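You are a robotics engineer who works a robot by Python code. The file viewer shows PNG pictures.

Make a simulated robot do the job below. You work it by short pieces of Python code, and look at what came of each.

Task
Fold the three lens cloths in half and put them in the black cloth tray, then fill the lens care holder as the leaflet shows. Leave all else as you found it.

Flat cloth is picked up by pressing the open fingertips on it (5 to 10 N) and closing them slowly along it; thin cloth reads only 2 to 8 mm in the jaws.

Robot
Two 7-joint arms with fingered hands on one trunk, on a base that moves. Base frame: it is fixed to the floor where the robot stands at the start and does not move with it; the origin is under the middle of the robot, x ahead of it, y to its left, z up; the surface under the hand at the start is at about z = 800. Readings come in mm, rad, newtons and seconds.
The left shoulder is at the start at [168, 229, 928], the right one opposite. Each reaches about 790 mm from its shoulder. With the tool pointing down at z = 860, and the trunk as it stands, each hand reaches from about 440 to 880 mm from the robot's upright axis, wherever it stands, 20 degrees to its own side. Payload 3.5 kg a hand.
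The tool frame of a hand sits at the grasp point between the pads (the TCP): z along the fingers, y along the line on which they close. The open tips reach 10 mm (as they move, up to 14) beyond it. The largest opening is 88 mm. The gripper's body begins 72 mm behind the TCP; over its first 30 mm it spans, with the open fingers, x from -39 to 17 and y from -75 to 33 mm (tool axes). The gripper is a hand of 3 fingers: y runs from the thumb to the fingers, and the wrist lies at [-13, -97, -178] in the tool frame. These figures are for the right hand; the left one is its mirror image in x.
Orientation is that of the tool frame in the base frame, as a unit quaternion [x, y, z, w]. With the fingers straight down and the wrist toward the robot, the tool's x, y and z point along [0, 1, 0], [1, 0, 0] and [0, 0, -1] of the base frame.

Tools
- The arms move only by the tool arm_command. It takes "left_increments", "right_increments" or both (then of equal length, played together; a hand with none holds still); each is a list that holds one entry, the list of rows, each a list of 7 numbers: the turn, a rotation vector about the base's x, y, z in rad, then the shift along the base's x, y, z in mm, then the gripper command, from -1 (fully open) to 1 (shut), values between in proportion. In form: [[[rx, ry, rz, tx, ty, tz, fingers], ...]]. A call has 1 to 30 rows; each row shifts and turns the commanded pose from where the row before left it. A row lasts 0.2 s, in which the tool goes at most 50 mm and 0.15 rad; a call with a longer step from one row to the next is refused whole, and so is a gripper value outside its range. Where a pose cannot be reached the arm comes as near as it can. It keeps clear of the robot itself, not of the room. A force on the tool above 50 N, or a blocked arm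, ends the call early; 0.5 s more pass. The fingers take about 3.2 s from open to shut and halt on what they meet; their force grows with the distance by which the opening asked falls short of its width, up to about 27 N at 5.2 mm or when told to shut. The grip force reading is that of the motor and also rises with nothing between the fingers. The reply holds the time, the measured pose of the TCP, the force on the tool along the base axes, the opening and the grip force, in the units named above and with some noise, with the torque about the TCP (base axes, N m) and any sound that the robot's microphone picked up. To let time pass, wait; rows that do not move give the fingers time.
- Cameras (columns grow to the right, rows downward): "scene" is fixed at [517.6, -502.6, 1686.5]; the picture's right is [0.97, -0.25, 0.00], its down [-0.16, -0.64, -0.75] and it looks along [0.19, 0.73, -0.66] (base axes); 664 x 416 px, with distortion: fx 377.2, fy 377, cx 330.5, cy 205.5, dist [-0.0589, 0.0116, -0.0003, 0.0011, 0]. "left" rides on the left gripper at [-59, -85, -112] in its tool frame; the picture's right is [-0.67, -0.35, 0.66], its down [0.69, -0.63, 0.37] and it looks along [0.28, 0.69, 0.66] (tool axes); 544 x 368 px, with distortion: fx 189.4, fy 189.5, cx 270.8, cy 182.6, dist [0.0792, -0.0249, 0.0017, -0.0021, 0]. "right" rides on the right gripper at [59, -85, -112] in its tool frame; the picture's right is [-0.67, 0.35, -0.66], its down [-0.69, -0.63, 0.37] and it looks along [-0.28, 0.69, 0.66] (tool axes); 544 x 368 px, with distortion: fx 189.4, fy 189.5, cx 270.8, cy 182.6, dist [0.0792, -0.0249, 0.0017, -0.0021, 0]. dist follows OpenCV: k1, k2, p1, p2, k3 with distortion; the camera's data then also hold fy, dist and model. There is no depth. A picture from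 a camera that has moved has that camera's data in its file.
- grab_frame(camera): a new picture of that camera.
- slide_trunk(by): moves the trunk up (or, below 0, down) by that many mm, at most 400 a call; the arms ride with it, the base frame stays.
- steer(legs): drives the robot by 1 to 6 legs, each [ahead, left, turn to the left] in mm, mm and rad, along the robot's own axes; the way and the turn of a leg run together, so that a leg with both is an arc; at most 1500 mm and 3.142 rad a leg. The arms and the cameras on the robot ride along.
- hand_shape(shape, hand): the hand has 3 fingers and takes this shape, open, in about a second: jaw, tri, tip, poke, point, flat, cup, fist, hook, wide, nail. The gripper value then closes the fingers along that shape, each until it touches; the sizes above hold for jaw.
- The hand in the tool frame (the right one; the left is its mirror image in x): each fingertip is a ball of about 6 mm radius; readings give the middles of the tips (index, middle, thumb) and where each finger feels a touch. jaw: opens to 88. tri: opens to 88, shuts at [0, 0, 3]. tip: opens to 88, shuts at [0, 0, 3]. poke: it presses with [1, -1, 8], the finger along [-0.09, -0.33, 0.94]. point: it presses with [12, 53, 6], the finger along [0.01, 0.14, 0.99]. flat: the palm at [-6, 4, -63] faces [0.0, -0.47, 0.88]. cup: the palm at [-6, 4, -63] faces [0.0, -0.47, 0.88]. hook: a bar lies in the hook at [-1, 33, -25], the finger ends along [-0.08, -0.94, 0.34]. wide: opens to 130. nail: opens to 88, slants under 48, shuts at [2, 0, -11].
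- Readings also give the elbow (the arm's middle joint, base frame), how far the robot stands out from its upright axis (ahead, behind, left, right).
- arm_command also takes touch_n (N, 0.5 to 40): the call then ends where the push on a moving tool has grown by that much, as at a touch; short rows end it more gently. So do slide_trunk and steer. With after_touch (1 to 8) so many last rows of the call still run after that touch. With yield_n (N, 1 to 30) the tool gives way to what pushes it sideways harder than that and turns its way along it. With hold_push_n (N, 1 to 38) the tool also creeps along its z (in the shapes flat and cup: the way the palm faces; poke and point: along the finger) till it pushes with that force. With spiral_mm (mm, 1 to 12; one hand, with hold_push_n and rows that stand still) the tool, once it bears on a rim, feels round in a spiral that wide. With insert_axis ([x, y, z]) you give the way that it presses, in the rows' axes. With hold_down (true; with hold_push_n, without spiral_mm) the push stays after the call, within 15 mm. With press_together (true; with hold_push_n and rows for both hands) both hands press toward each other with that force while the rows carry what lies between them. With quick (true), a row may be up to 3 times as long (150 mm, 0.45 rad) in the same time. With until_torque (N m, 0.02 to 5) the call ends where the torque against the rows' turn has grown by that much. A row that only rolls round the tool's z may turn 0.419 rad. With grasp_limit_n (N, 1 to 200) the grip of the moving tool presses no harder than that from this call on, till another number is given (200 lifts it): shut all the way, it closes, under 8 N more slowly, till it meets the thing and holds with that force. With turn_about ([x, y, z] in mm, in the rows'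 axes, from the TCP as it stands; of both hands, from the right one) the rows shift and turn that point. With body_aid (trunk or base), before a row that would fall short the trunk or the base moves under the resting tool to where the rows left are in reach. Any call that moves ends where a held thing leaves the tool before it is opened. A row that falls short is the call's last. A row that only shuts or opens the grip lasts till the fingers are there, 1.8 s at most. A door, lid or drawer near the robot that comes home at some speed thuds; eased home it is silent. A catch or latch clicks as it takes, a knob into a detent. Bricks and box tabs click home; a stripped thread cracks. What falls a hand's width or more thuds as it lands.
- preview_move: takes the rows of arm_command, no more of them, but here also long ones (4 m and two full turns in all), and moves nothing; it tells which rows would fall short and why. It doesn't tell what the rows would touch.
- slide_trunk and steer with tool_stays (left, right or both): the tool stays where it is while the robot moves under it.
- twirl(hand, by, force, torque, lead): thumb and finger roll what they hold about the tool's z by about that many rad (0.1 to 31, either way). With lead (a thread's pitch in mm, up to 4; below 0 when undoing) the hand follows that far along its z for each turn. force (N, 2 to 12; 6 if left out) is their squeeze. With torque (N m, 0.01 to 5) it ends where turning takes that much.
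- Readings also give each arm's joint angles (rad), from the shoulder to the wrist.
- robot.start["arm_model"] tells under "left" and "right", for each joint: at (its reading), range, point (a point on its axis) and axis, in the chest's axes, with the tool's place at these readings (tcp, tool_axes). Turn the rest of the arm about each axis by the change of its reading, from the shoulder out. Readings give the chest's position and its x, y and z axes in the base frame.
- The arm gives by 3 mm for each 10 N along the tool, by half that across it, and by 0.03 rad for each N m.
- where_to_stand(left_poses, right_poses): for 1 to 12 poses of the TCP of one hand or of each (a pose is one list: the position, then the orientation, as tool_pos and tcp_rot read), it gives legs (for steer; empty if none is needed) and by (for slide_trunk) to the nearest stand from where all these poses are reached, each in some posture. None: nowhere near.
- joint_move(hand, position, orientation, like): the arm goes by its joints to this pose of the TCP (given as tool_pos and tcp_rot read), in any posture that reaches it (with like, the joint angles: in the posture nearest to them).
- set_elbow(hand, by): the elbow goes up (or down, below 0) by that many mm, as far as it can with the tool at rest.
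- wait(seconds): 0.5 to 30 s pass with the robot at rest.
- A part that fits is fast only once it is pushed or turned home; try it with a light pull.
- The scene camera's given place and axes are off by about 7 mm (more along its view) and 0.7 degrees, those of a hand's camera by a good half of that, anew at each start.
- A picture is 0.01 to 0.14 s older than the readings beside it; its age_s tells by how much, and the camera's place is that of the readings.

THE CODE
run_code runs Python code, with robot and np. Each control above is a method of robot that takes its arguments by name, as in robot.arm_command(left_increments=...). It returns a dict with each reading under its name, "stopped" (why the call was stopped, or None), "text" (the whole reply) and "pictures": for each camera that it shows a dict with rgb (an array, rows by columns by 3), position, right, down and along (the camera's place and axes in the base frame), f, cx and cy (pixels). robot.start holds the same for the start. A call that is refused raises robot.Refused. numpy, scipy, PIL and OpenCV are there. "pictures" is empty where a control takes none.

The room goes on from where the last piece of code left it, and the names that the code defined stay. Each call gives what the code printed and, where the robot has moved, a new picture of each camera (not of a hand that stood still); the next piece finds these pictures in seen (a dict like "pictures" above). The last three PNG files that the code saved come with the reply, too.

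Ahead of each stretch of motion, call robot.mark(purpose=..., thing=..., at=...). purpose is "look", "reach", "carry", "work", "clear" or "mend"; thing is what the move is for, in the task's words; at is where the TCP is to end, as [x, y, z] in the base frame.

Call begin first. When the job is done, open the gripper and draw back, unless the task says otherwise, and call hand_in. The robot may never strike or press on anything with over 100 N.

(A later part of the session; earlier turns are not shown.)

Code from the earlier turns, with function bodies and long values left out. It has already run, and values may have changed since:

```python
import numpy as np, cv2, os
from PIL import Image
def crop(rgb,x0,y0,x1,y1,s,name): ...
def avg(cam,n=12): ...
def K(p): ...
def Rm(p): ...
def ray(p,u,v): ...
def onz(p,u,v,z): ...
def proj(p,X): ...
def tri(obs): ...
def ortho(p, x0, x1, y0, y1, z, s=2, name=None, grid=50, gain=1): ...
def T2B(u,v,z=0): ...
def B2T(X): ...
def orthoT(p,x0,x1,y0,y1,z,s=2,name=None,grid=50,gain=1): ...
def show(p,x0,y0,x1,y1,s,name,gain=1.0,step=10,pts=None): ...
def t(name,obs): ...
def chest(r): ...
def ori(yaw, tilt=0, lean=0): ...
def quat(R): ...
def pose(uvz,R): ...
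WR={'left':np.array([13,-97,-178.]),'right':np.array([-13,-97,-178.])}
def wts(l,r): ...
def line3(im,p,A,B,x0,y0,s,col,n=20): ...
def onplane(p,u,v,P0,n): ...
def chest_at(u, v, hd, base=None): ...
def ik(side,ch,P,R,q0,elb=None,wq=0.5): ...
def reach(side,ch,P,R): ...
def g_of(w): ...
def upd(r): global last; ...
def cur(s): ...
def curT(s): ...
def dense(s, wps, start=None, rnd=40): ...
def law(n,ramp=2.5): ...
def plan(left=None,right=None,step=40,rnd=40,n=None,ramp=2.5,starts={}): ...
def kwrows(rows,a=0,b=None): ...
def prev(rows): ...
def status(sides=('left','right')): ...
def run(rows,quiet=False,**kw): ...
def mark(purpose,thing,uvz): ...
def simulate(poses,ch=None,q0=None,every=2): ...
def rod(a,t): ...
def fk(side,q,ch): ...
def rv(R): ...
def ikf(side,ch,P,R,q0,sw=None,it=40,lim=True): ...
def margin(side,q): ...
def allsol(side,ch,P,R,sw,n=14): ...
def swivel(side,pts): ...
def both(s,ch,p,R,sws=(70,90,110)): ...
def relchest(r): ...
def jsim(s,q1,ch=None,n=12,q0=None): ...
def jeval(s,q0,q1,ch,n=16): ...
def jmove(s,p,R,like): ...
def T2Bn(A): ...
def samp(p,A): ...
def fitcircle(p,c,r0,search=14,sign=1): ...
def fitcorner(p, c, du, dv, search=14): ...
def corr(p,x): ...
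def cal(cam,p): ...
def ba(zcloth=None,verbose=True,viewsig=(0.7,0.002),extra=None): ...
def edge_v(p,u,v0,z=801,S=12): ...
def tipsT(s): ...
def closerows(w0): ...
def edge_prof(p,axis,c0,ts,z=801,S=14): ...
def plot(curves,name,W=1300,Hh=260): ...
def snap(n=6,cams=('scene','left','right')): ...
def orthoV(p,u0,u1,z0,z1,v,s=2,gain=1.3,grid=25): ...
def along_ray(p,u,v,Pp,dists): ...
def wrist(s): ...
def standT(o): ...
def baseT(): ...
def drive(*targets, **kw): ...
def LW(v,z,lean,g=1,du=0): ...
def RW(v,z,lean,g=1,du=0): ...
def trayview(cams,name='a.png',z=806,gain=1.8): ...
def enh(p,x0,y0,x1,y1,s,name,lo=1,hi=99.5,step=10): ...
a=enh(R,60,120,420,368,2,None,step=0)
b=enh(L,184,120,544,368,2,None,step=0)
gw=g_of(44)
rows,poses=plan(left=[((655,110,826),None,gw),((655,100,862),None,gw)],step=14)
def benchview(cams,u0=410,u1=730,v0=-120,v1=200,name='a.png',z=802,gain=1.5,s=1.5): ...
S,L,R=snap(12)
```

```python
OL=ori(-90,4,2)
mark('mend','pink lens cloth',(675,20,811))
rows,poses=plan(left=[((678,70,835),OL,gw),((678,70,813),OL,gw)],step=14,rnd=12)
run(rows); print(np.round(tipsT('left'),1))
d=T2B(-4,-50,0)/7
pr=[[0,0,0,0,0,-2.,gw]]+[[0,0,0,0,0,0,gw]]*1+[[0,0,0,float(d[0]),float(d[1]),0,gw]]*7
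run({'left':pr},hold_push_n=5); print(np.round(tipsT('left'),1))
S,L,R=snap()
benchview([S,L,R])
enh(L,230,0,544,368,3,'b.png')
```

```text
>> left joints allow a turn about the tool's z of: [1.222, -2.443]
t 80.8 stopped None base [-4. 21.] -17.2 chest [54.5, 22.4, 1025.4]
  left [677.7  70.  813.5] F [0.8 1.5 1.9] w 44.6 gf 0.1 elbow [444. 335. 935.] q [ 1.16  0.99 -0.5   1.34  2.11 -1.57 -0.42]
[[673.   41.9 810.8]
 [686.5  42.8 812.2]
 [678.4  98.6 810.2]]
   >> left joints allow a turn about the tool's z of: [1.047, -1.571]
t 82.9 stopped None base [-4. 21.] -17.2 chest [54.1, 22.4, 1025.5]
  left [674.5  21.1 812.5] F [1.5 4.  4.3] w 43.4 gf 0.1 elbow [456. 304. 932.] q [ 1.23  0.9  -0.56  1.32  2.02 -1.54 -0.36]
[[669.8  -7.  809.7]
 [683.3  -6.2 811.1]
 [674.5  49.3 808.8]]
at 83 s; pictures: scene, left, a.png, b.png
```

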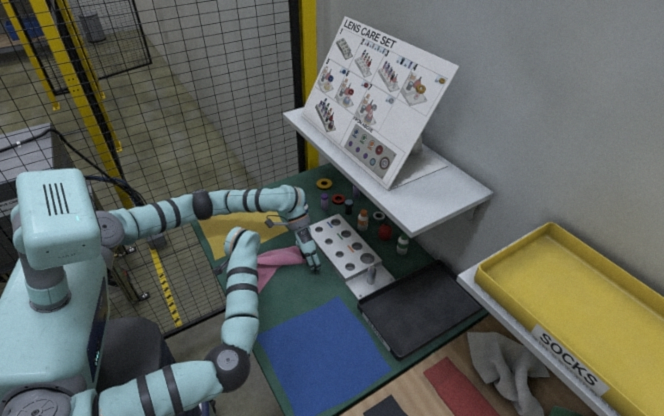

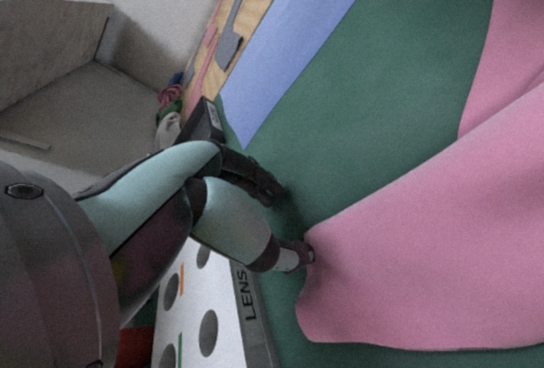

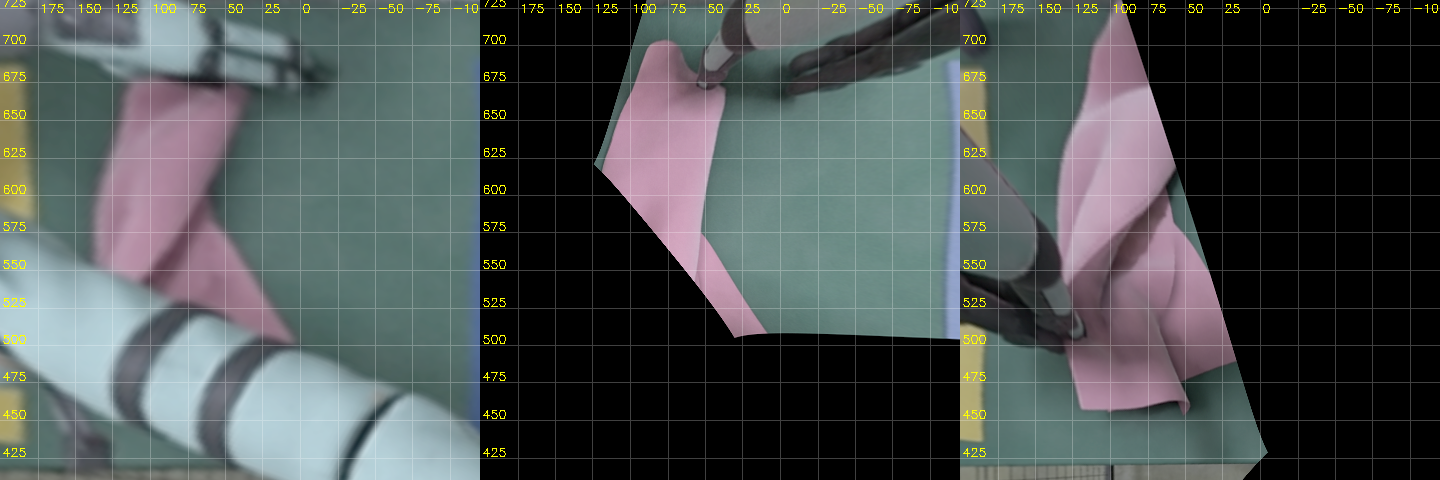

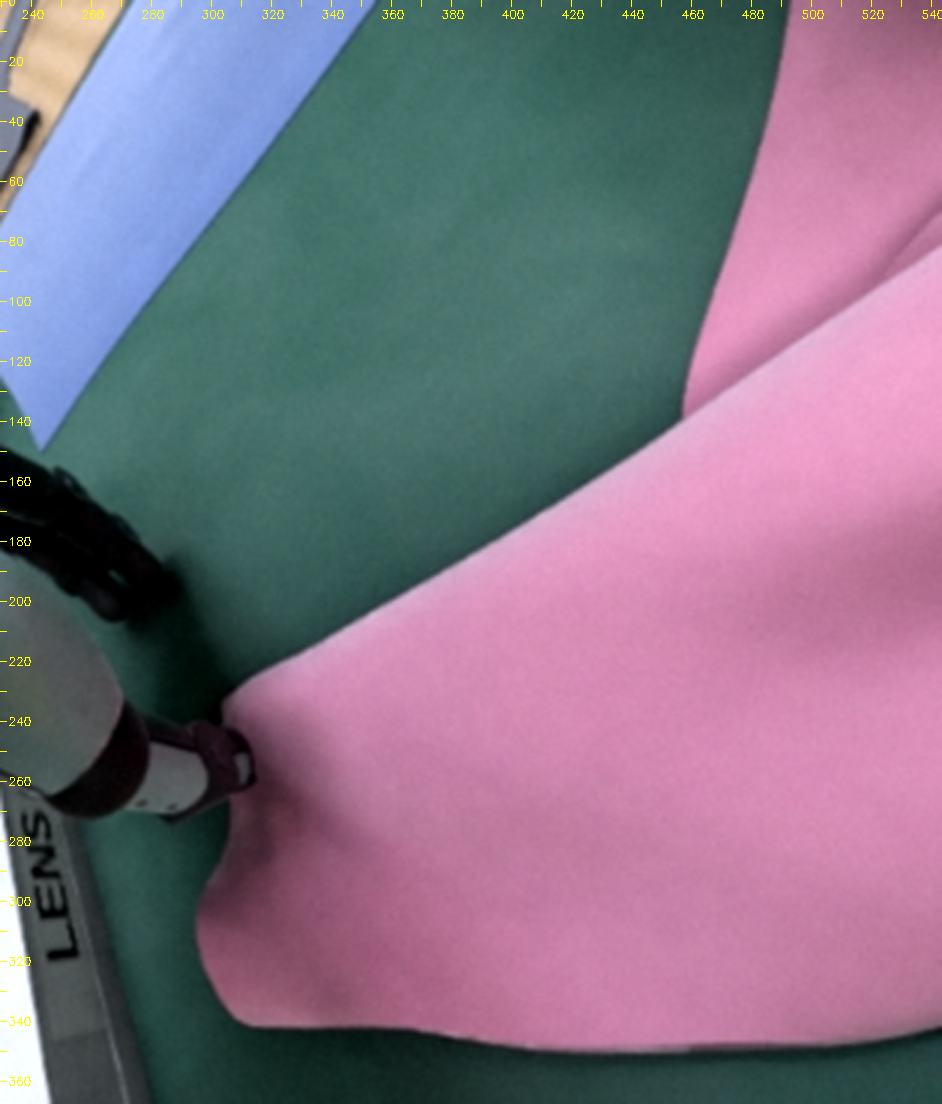

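```python
mark('mend','pink lens cloth',(560,90,1120))
rows,poses=plan(left=[((676,25,850),OL,gw),((690,60,900),ori(-90,8,10),gw),((700,160,960),ori(-90,10,20),gw)],right=[((484,102,850),None,1),((520,95,930),ori(90,5,15),1),((545,70,1120),ori(90,8,35),1)],step=30,rnd=40)
prev(rows)
print([round(np.linalg.norm(a[0]-b[0]),1) for a,b in zip(poses['left'],poses['right'])])
```

```text
preview: 12 rows every row is in reach
left fingertips at the last pose, as now bent (base frame): [[623.0, 332.0, 964.0], [636.0, 336.0, 967.0], [615.0, 385.0, 946.0]]
right fingertips at the last pose, as now bent (base frame): [[494.0, 229.0, 1117.0], [506.0, 237.0, 1119.0], [503.0, 225.0, 1115.0]]
[np.float64(208.1), np.float64(200.4), np.float64(190.3), np.float64(183.2), np.float64(180.3), np.float64(181.7), np.float64(186.6), np.float64(195.3), np.float64(207.3), np.float64(222.3), np.float64(234.5), np.float64(240.3)]
at 83 s; pictures: scene
```

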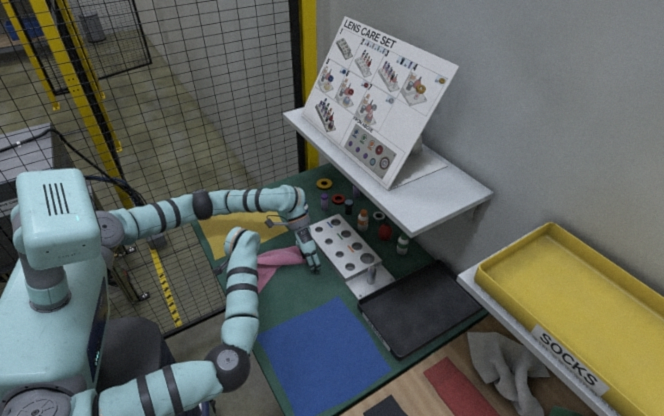

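```python
rows,poses=plan(left=[((676,25,850),OL,gw),((688,60,900),ori(-90,8,10),gw),((692,140,950),ori(-90,10,18),gw)],right=[((484,102,850),None,1),((520,95,930),ori(90,5,15),1),((545,70,1120),ori(90,8,35),1)],step=28,rnd=40)
run(rows)
S,L,R=snap()
show(S,170,120,350,320,5,'a.png',1.3,10)
```

```text
>> left joints allow a turn about the tool's z of: [0.698, -2.793] | right joints allow a turn about the tool's z of: [0.524, -0.349]
t 86.6 stopped None base [-4. 21.] -17.2 chest [54.8, 22.5, 1025.4]
  left [692.2 138.4 948.9] F [-0.4 -0.3 -2.3] w 43.9 gf 0.0 elbow [429. 380. 975.] q [ 1.15  1.17 -0.25  1.29  2.46 -1.69 -0.56]
  right [ 544.8   70.  1119.7] F [-0.7  0.  -1.1] w 0.0 gf 27.0 elbow [ 345. -262. 1066.] q [ 1.95  0.27 -0.62  1.02 -1.5   1.36  1.93]
at 88 s; pictures: scene, right, left, a.png
```

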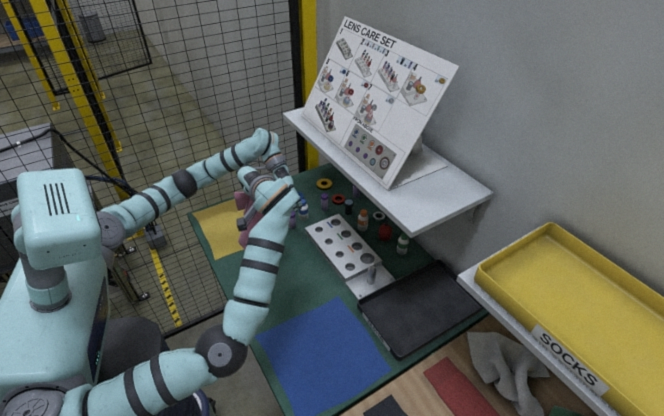

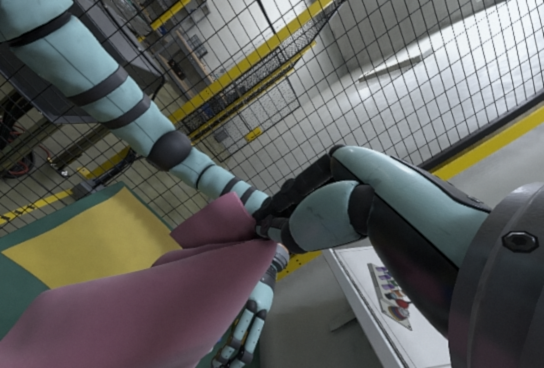

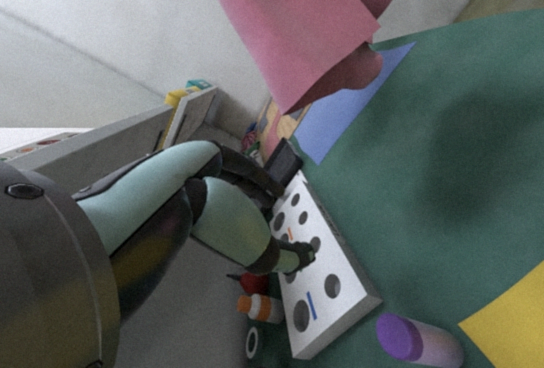

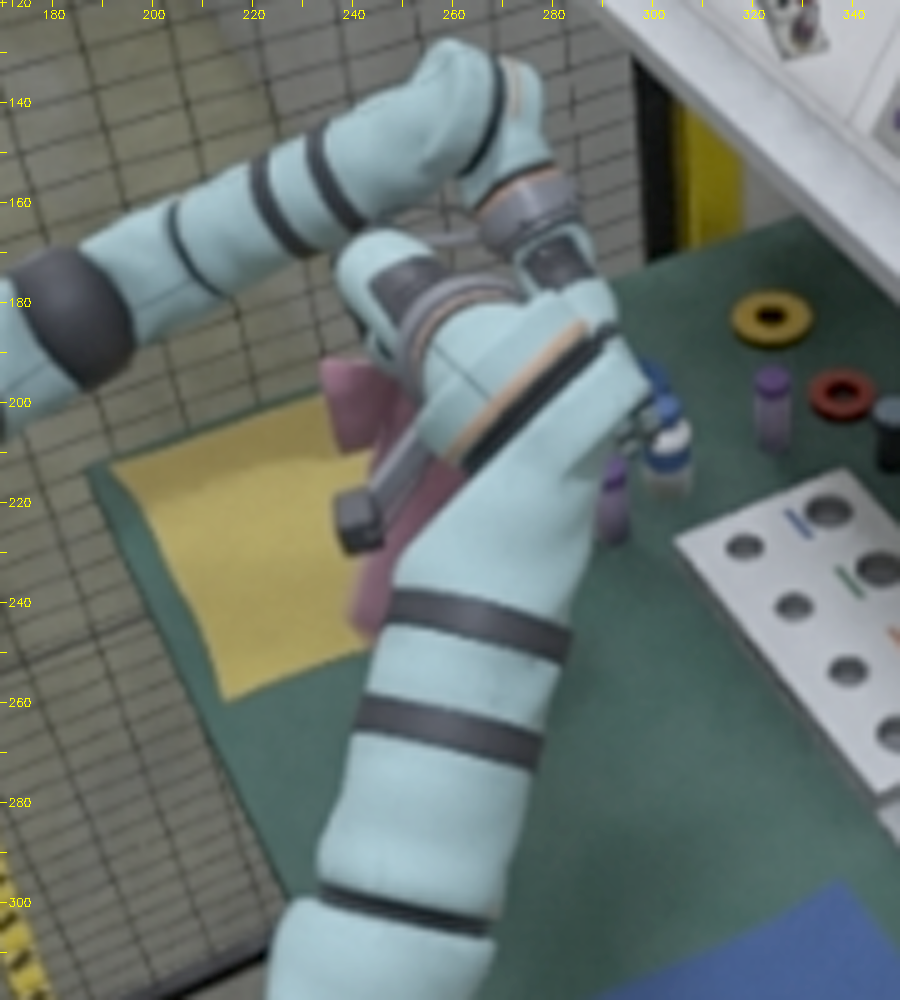

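```python
S,L,R=snap(12)
enh(L,190,0,430,150,5.5,'a.png')
enh(R,0,170,320,368,4,'b.png')
print(np.round(B2T(L['position'])),np.round(B2T(R['position'])))
for nm,uv in [('c1',(283,114)),('c2',(380,28)),('bulge',(383,65)),('left',(220,0))]:
    d=ray(L,*uv); print(nm,[np.round(B2T(L['position']+d*k)) for k in (150,200,250,300)])
for nm,uv in [('bottom',(241,243)),('bottom2',(245,248))]:
    d=ray(S,*uv); print(nm,[np.round(B2T(onz(S,*uv,z))) for z in (850,900,950,1000)])
```

```text
[ 626.  249. 1018.] [ 481.  -60. 1154.]
c1 [array([632., 103., 981.]), array([635.,  55., 969.]), array([637.,   7., 957.]), array([639., -42., 944.])]
c2 [array([568., 121., 964.]), array([548.,  79., 946.]), array([529.,  36., 928.]), array([510.,  -6., 910.])]
bulge [array([579., 123., 950.]), array([563.,  82., 927.]), array([548.,  40., 905.]), array([532.,  -2., 882.])]
left [array([ 602.,  103., 1044.]), array([ 594.,   54., 1052.]), array([ 587.,    6., 1061.]), array([ 579.,  -43., 1069.])]
bottom [array([521., 164., 850.]), array([510., 117., 900.]), array([500.,  69., 950.]), array([ 489.,   21., 1000.])]
bottom2 [array([523., 139., 850.]), array([513.,  93., 900.]), array([502.,  47., 950.]), array([ 492.,    1., 1000.])]
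at 90 s; pictures: a.png, b.png
```

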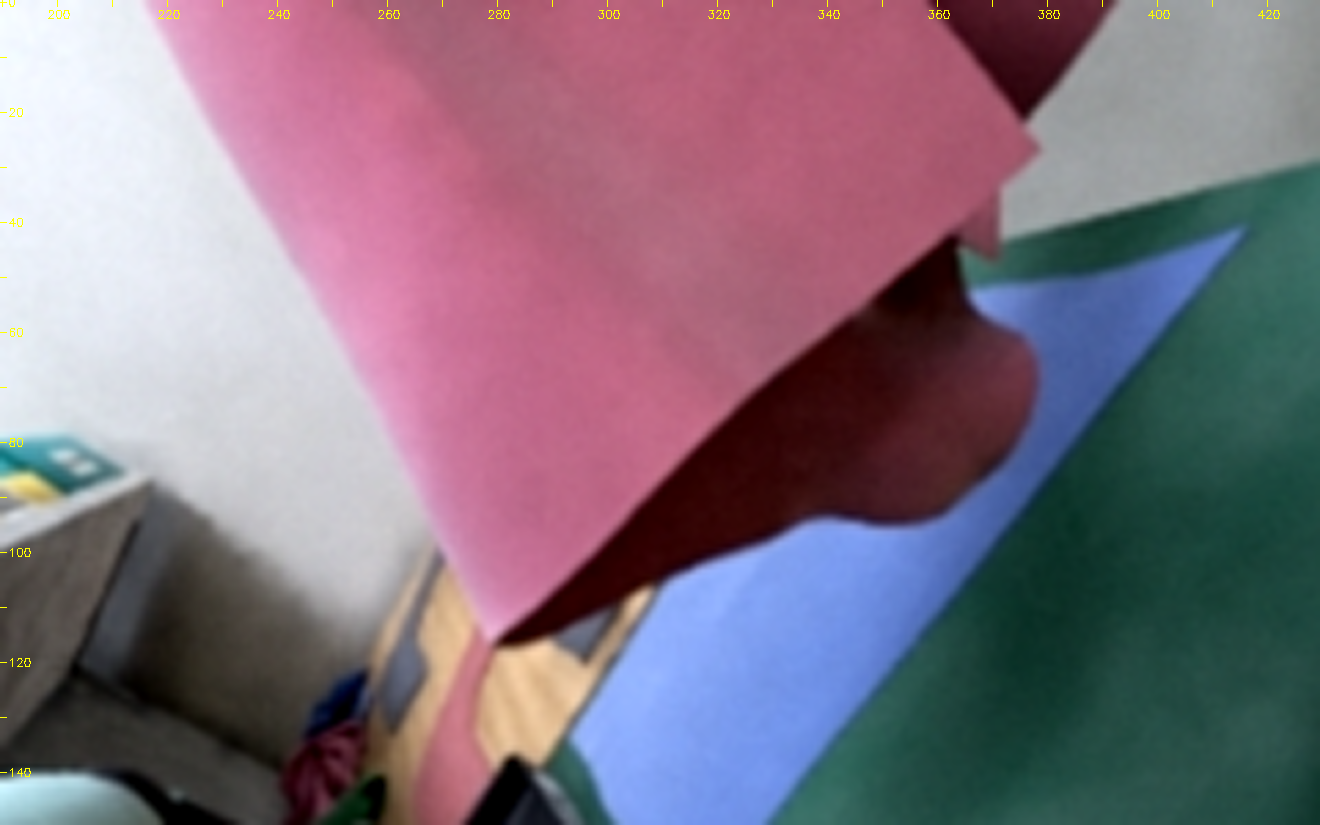

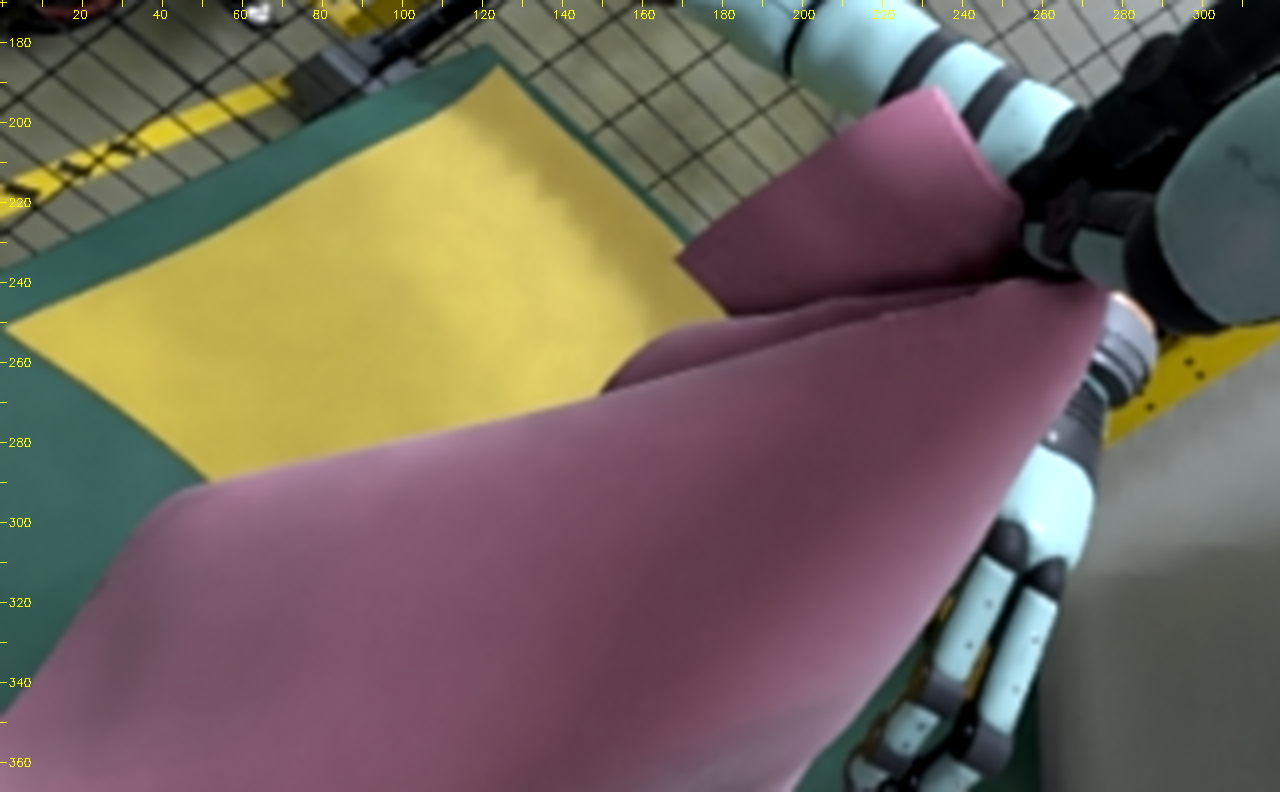

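```python
mark('mend','pink lens cloth',(485,-25,840))
rows,poses=plan(left=[((700,195,955),ori(-90,10,5),g_of(56))],right=[((570,105,1040),ori(90,15,30),1),((585,112,985),ori(90,18,24),1),((545,55,920),ori(90,10,14),1),((485,-25,845),ori(90,3,3),1)],step=24,rnd=25)
prev(rows)
print([round(np.linalg.norm(a[0]-b[0]),1) for a,b in zip(poses['left'],poses['right'])])
```

```text
preview: 18 rows every row is in reach
left fingertips at the last pose, as now bent (base frame): [[613.0, 366.0, 953.0], [626.0, 370.0, 956.0], [601.0, 422.0, 950.0]]
right fingertips at the last pose, as now bent (base frame): [[466.0, 119.0, 842.0], [480.0, 126.0, 841.0], [474.0, 116.0, 843.0]]
[np.float64(229.4), np.float64(215.1), np.float64(195.6), np.float64(176.8), np.float64(159.1), np.float64(143.4), np.float64(132.4), np.float64(133.9), np.float64(147.8), np.float64(165.5), np.float64(185.2), np.float64(206.7), np.float64(229.6), np.float64(253.1), np.float64(277.0), np.float64(301.3), np.float64(318.8), np.float64(326.7)]
at 90 s; pictures: scene
```

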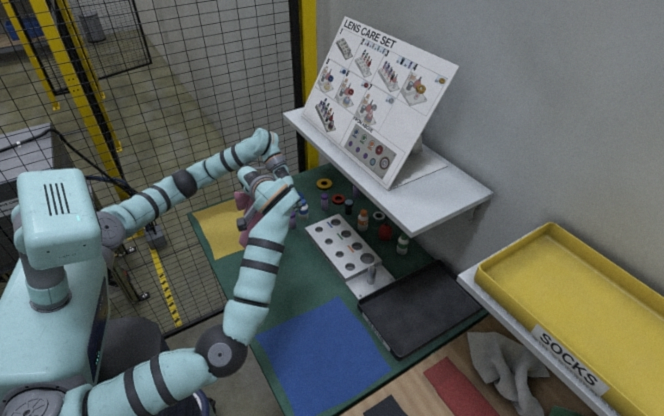

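```python
def merge(*rs):
    out={}
    for r_ in rs: out.update({s:[list(x) for x in v] for s,v in r_.items()})
    n=max(len(v) for v in out.values())
    for s in out: out[s]+=[[0,0,0,0,0,0,out[s][-1][6]] for _ in range(n-len(out[s]))]
    return out
a,_=plan(left=[((700,195,955),ori(-90,10,5),g_of(56))],step=30)
b,_=plan(right=[((565,90,1050),ori(90,15,30),1),((585,112,990),ori(90,18,24),1)],step=22,rnd=25)
run(merge(a,b))
S,L,R=snap()
show(S,170,150,350,330,5,'a.png',1.3,10)
```

```text
>> left joints allow a turn about the tool's z of: [0.524, -2.618] | right joints allow a turn about the tool's z of: [0.698, -0.349]
t 92.2 stopped None base [-4. 21.] -17.2 chest [54.7, 22.9, 1025.4]
  left [699.6 195.7 955. ] F [ 0.1 -0.  -1.3] w 54.1 gf 0.1 elbow [ 428.  387. 1008.] q [ 1.25  1.26 -0.35  1.21  2.46 -1.87 -0.49]
  right [585.3 112.2 989.8] F [ 0.2 -1.7 -0.9] w 0.0 gf 27.3 elbow [ 347. -227. 1021.] q [ 1.85  0.13 -0.77  0.96 -1.67  1.19  1.8 ]
at 94 s; pictures: scene, right, left, a.png
```

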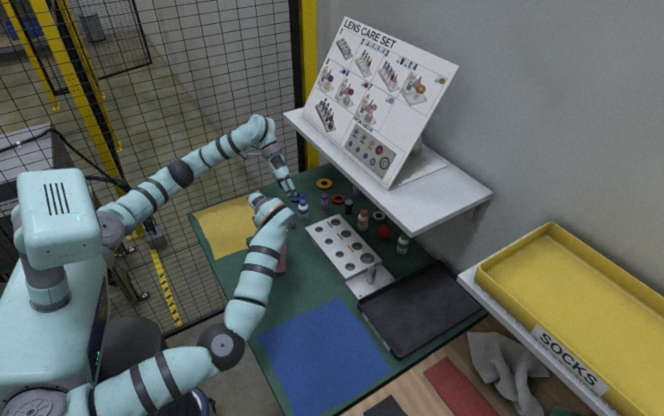

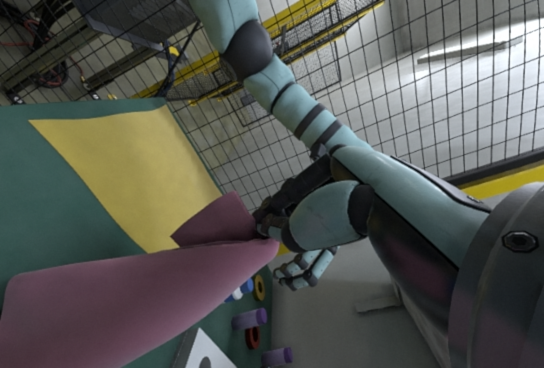

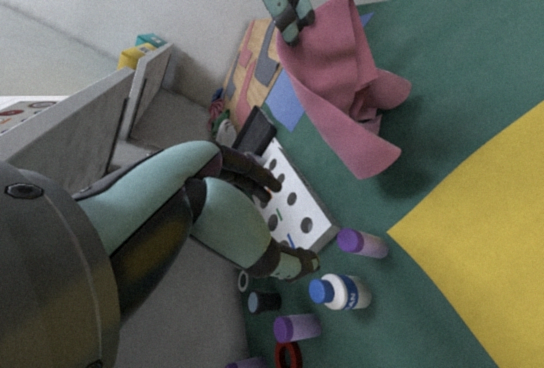

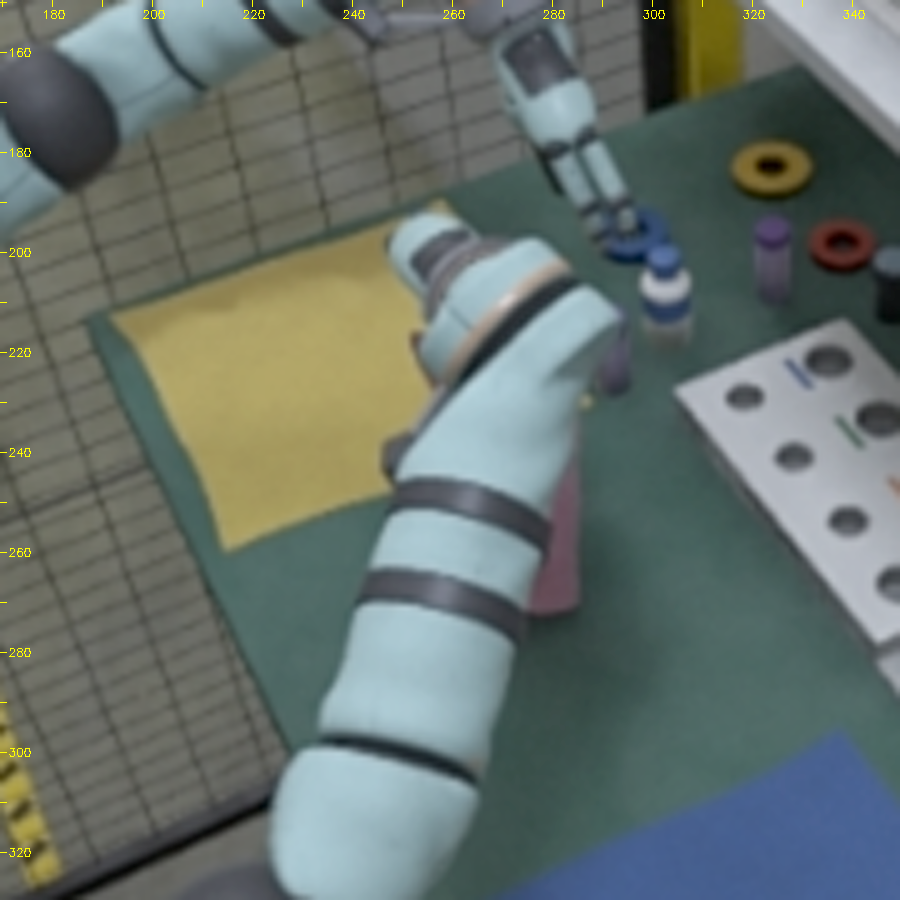

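```python
S,L,R=snap(14)
enh(L,255,0,435,200,6,'a.png')
print(np.round(B2T(L['position'])))
for nm,uv in [('c2',(403,151)),('c1',(362,180)),('lobe',(411,88))]:
    print(nm,[(np.round(B2T(onz(L,*uv,z))).tolist(),round(np.linalg.norm(onz(L,*uv,z)-cur('right')[0]))) for z in (802,820,840,860)])
```

```text
[ 629.  286. 1046.]
c2 [([606.0, 129.0, 802.0], 190), ([607.0, 141.0, 820.0], 174), ([609.0, 154.0, 840.0], 157), ([611.0, 166.0, 860.0], 143)]
c1 [([662.0, 117.0, 802.0], 203), ([660.0, 130.0, 820.0], 186), ([657.0, 144.0, 840.0], 169), ([654.0, 157.0, 860.0], 154)]
lobe [([539.0, 72.0, 802.0], 198), ([545.0, 88.0, 820.0], 176), ([553.0, 105.0, 840.0], 153), ([560.0, 123.0, 860.0], 133)]
at 94 s; pictures: a.png
```

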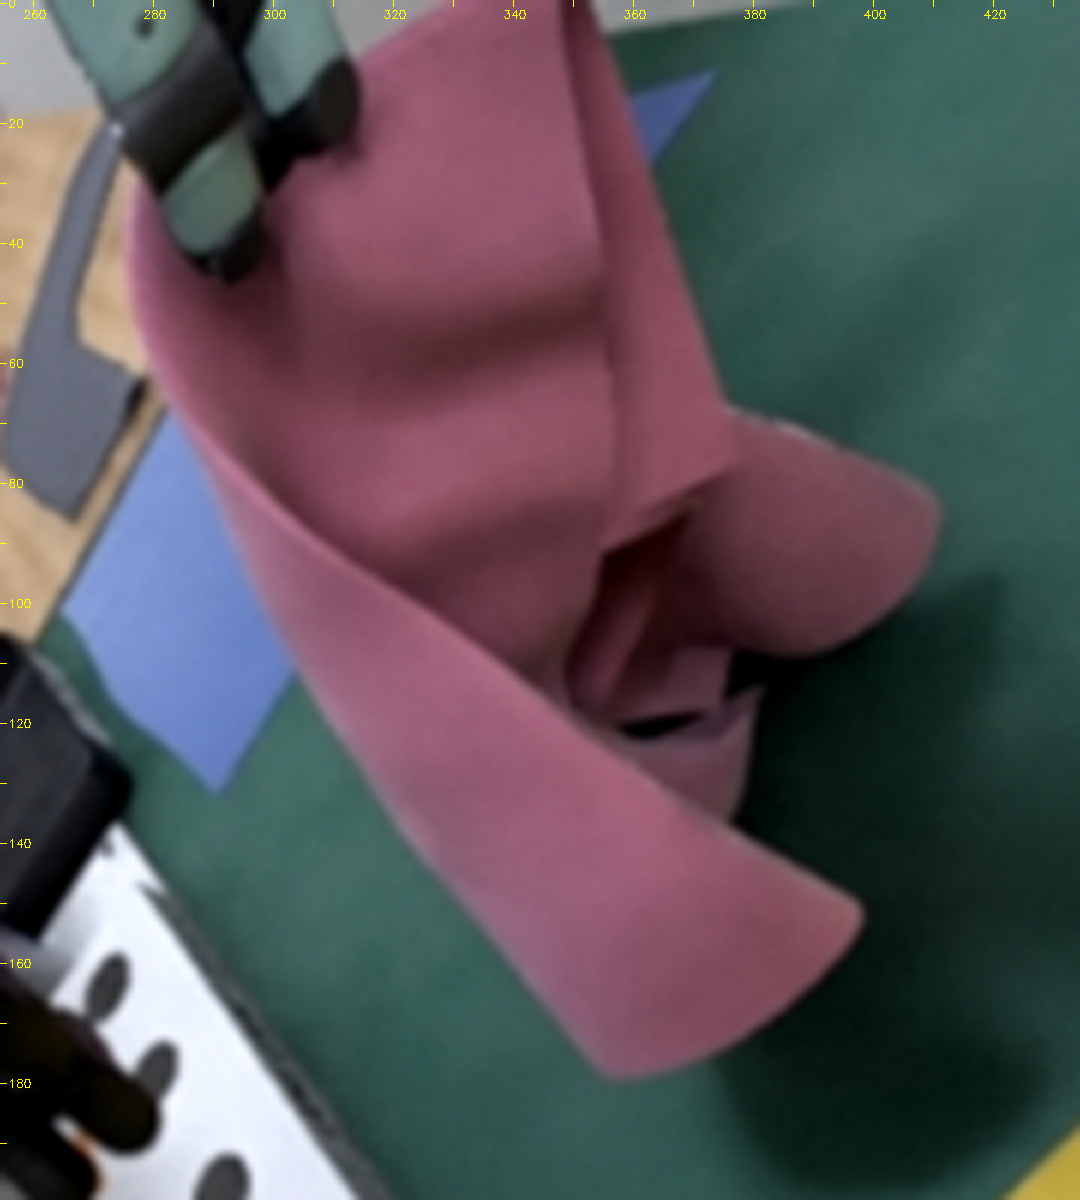

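```python
mark('mend','pink lens cloth',(462,-75,830))
rows,poses=plan(right=[((545,55,935),ori(90,10,14),1),((500,-15,865),ori(90,5,6),1),((462,-75,830),ori(90,3,2),1)],step=22,rnd=25)
run(rows)
S,L,R=snap()
benchview([S,L,R],u0=380,v0=-140,s=1.4)
enh(L,255,0,544,250,4,'b.png')
```

```text
>> right joints allow a turn about the tool's z of: [0.873, -5.585]
t 97.9 stopped None base [-4. 21.] -17.2 chest [54.8, 22.1, 1024.7]
  right [462.2 -75.3 831. ] F [-0.1 -0.5 -0.7] w 0.0 gf 26.5 elbow [ 289. -402.  959.] q [ 1.5   0.67 -0.99  1.74 -1.84  1.38  2.13]
at 98 s; pictures: scene, right, a.png, b.png
```

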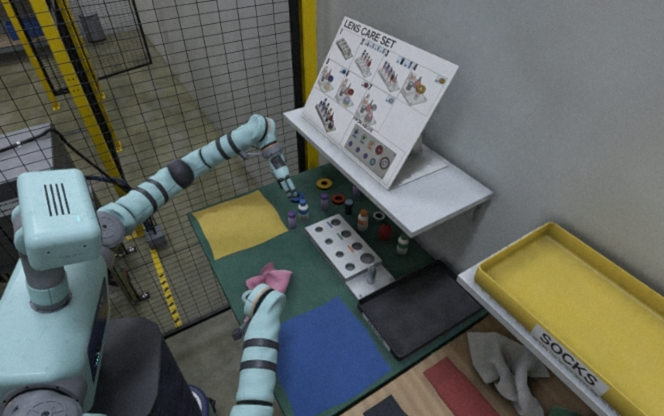

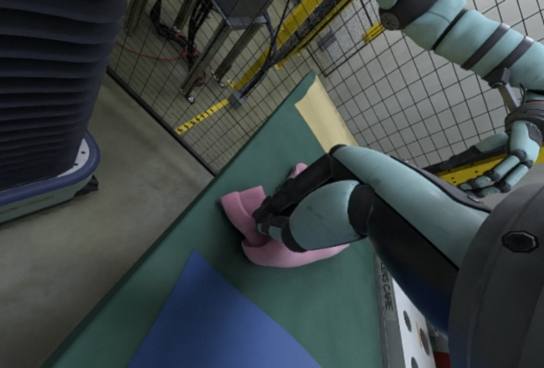

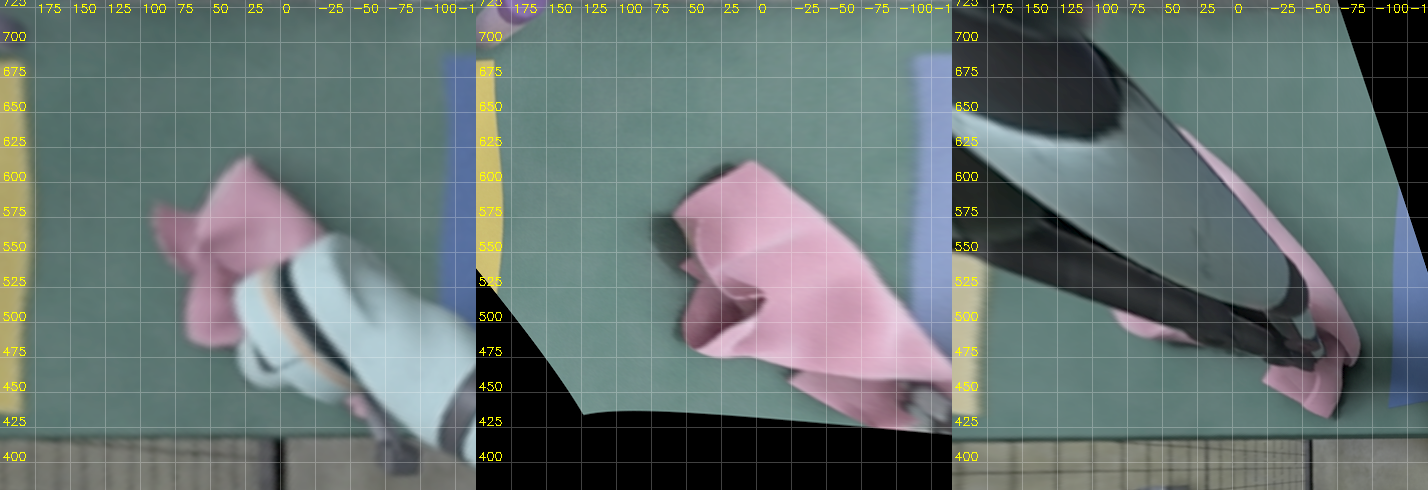

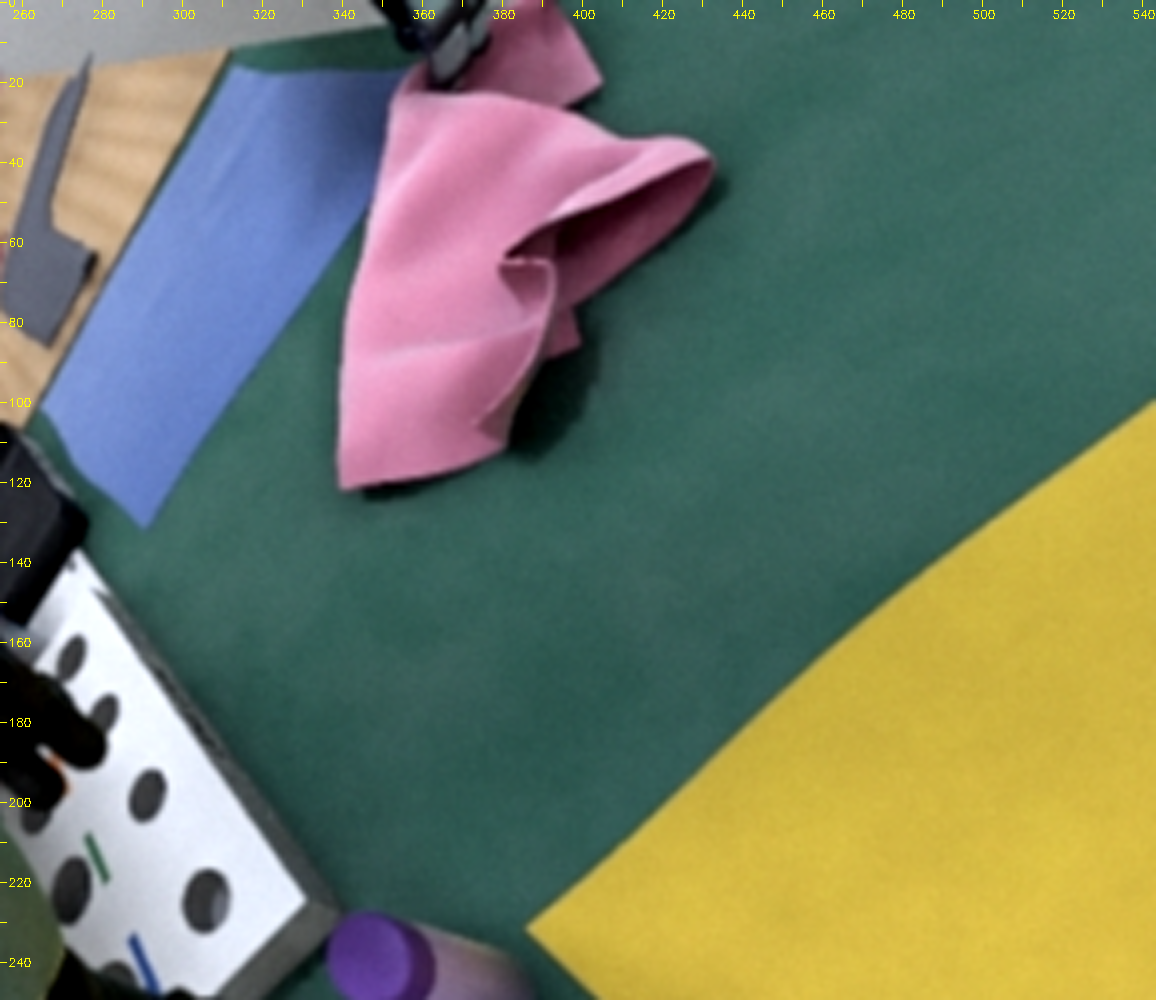

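```python
mark('mend','pink lens cloth',(625,95,880))
rows,poses=plan(left=[((655,135,925),ori(-90,6,2),g_of(56)),((625,95,880),ori(-90,4,0),g_of(56))],step=28,rnd=25)
run(rows)
Lold=L
S,L,R=snap(12)
enh(L,290,0,544,260,4.5,'a.png')
enh(S,235,250,305,315,14,'b.png',step=5)
enh(R,200,150,380,290,6,'c.png')
```

```text
>> left joints allow a turn about the tool's z of: [0.873, -2.269]
t 99.9 stopped None base [-4. 21.] -17.2 chest [54.7, 21.8, 1024.8]
  left [624.8  94.6 879.5] F [1.6 1.1 0.7] w 54.2 gf 0.0 elbow [426. 384. 971.] q [ 1.13  1.2  -0.45  1.64  2.23 -1.63 -0.2 ]
at 100 s; pictures: scene, left, a.png, b.png, c.png
```

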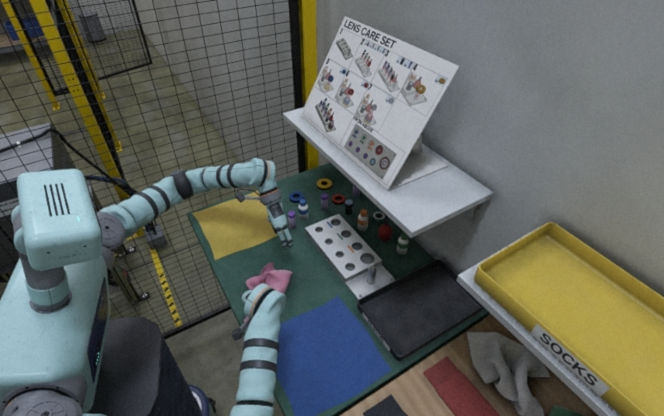

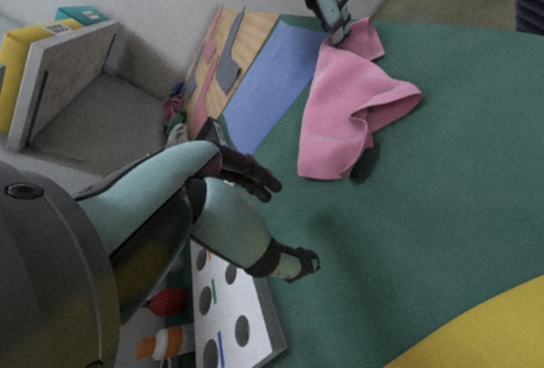

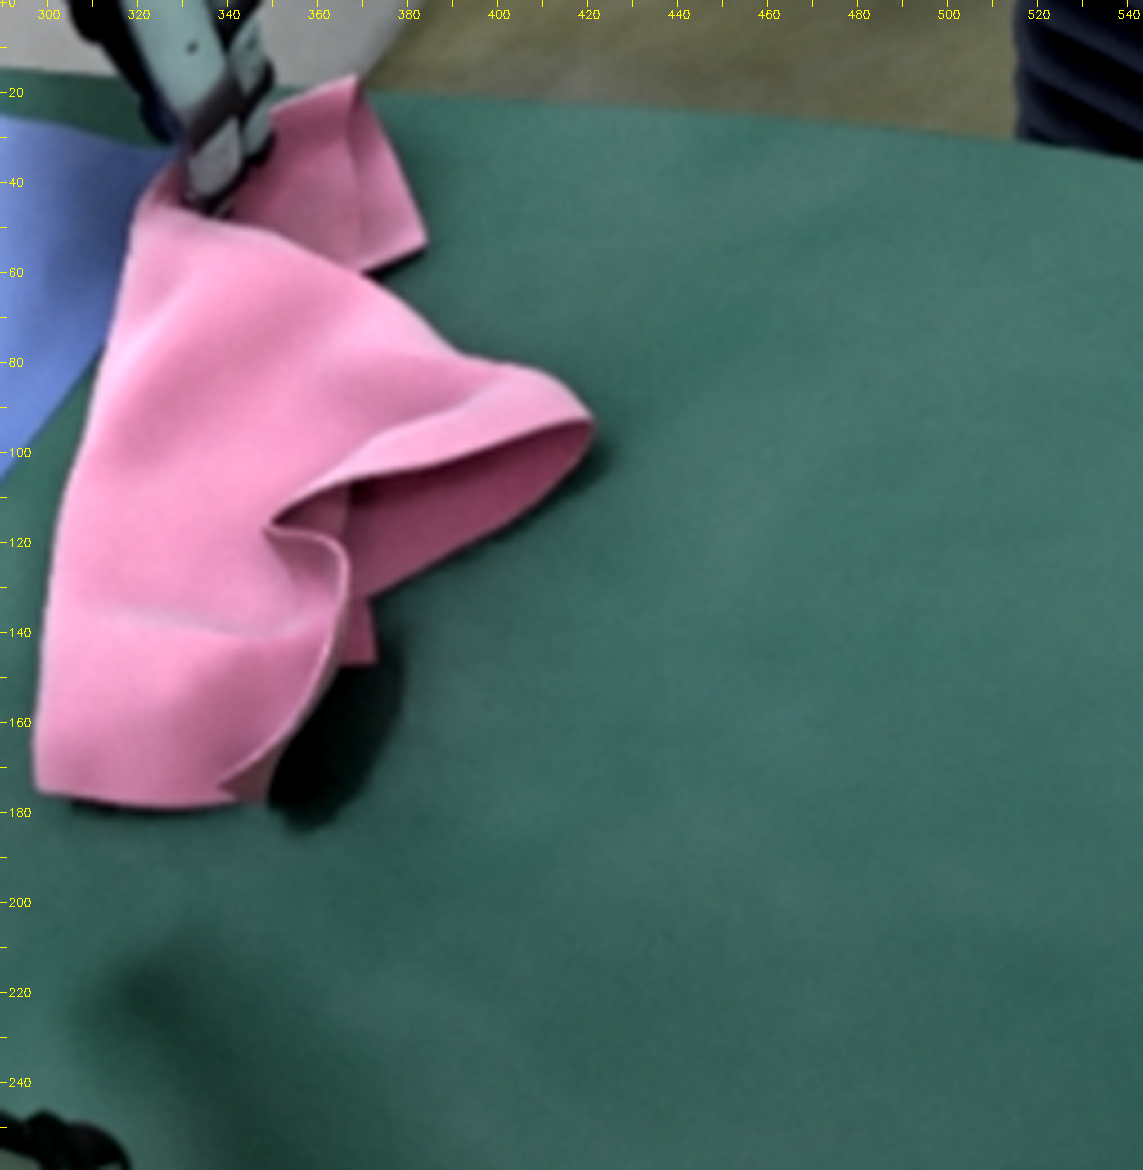

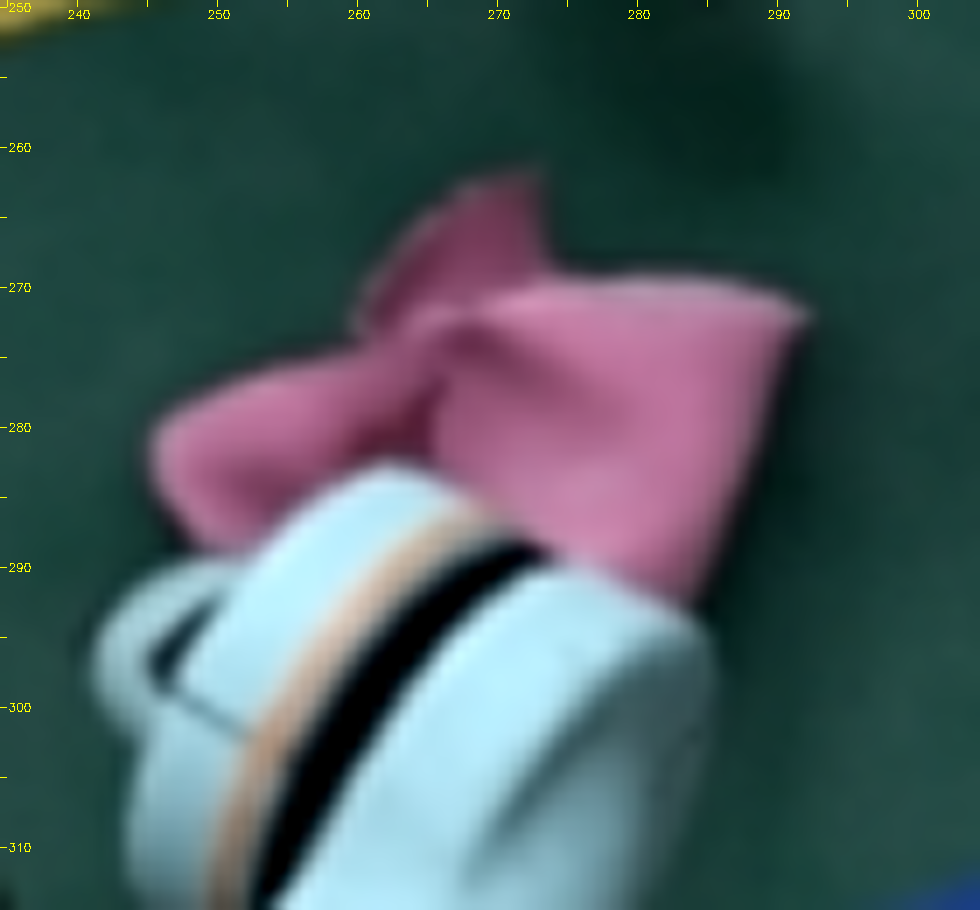

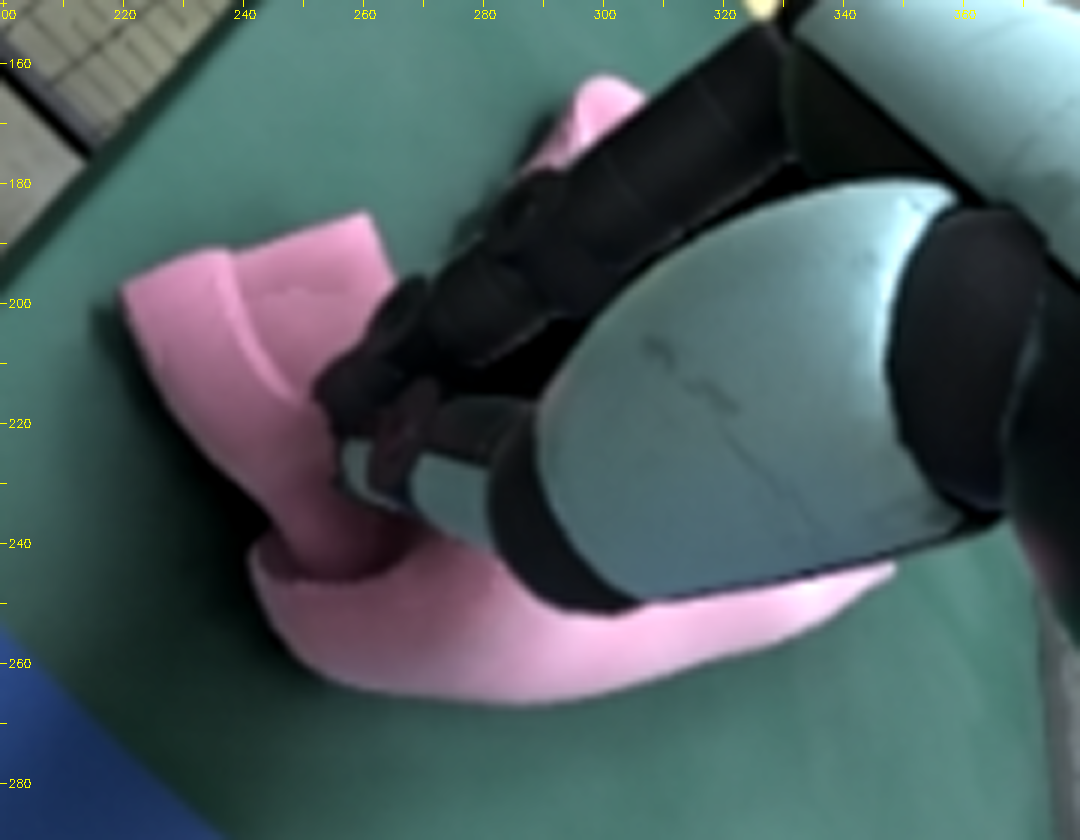

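```python
t('upright corner',[(S,273.2,261.5),(L,338,174),(Lold,373,107)])
t('far tip',[(S,292.5,272),(L,298,175),(Lold,339.5,121.5)])
t('Z fold',[(L,349,116),(Lold,380,64)])
t('near lobe',[(L,421,94),(Lold,432,39.5),(S,245.5,281)])
t('floor corner',[(L,373,147),(Lold,399,85.5)])
t('flap base',[(L,348,178),(Lold,380.5,111),(S,273.5,269)])
t('flap near',[(L,366,122),(Lold,392,66),(S,259.5,272)])
benchview([S,L,Lold],u0=420,u1=660,v0=-100,v1=140,z=830,s=2)
```

```text
upright corner [580.  67. 827.] [array([0. , 0.1]), array([-0.4,  1. ]), array([ 0.3, -0.7])]
far tip [616.  15. 812.] [array([-0.,  0.]), array([-0.5, -0.1]), array([0.3, 0.1])]
Z fold [534.  34. 836.] [array([-0.1,  0. ]), array([ 0.1, -0. ])]
near lobe [486.  54. 811.] [array([-0.2, -0.7]), array([ 1.1, -0.4]), array([ 0.4, -0. ])]
floor corner [540.  56. 805.] [array([-0.5,  0.1]), array([ 0.4, -0.1])]
flap base [576.  61. 803.] [array([ 0. , -1.2]), array([0.6, 0.3]), array([ 0.3, -0.2])]
flap near [530.  49. 830.] [array([-0.2, -0. ]), array([ 1. , -0.8]), array([ 0.4, -0. ])]
at 100 s; pictures: a.png
```

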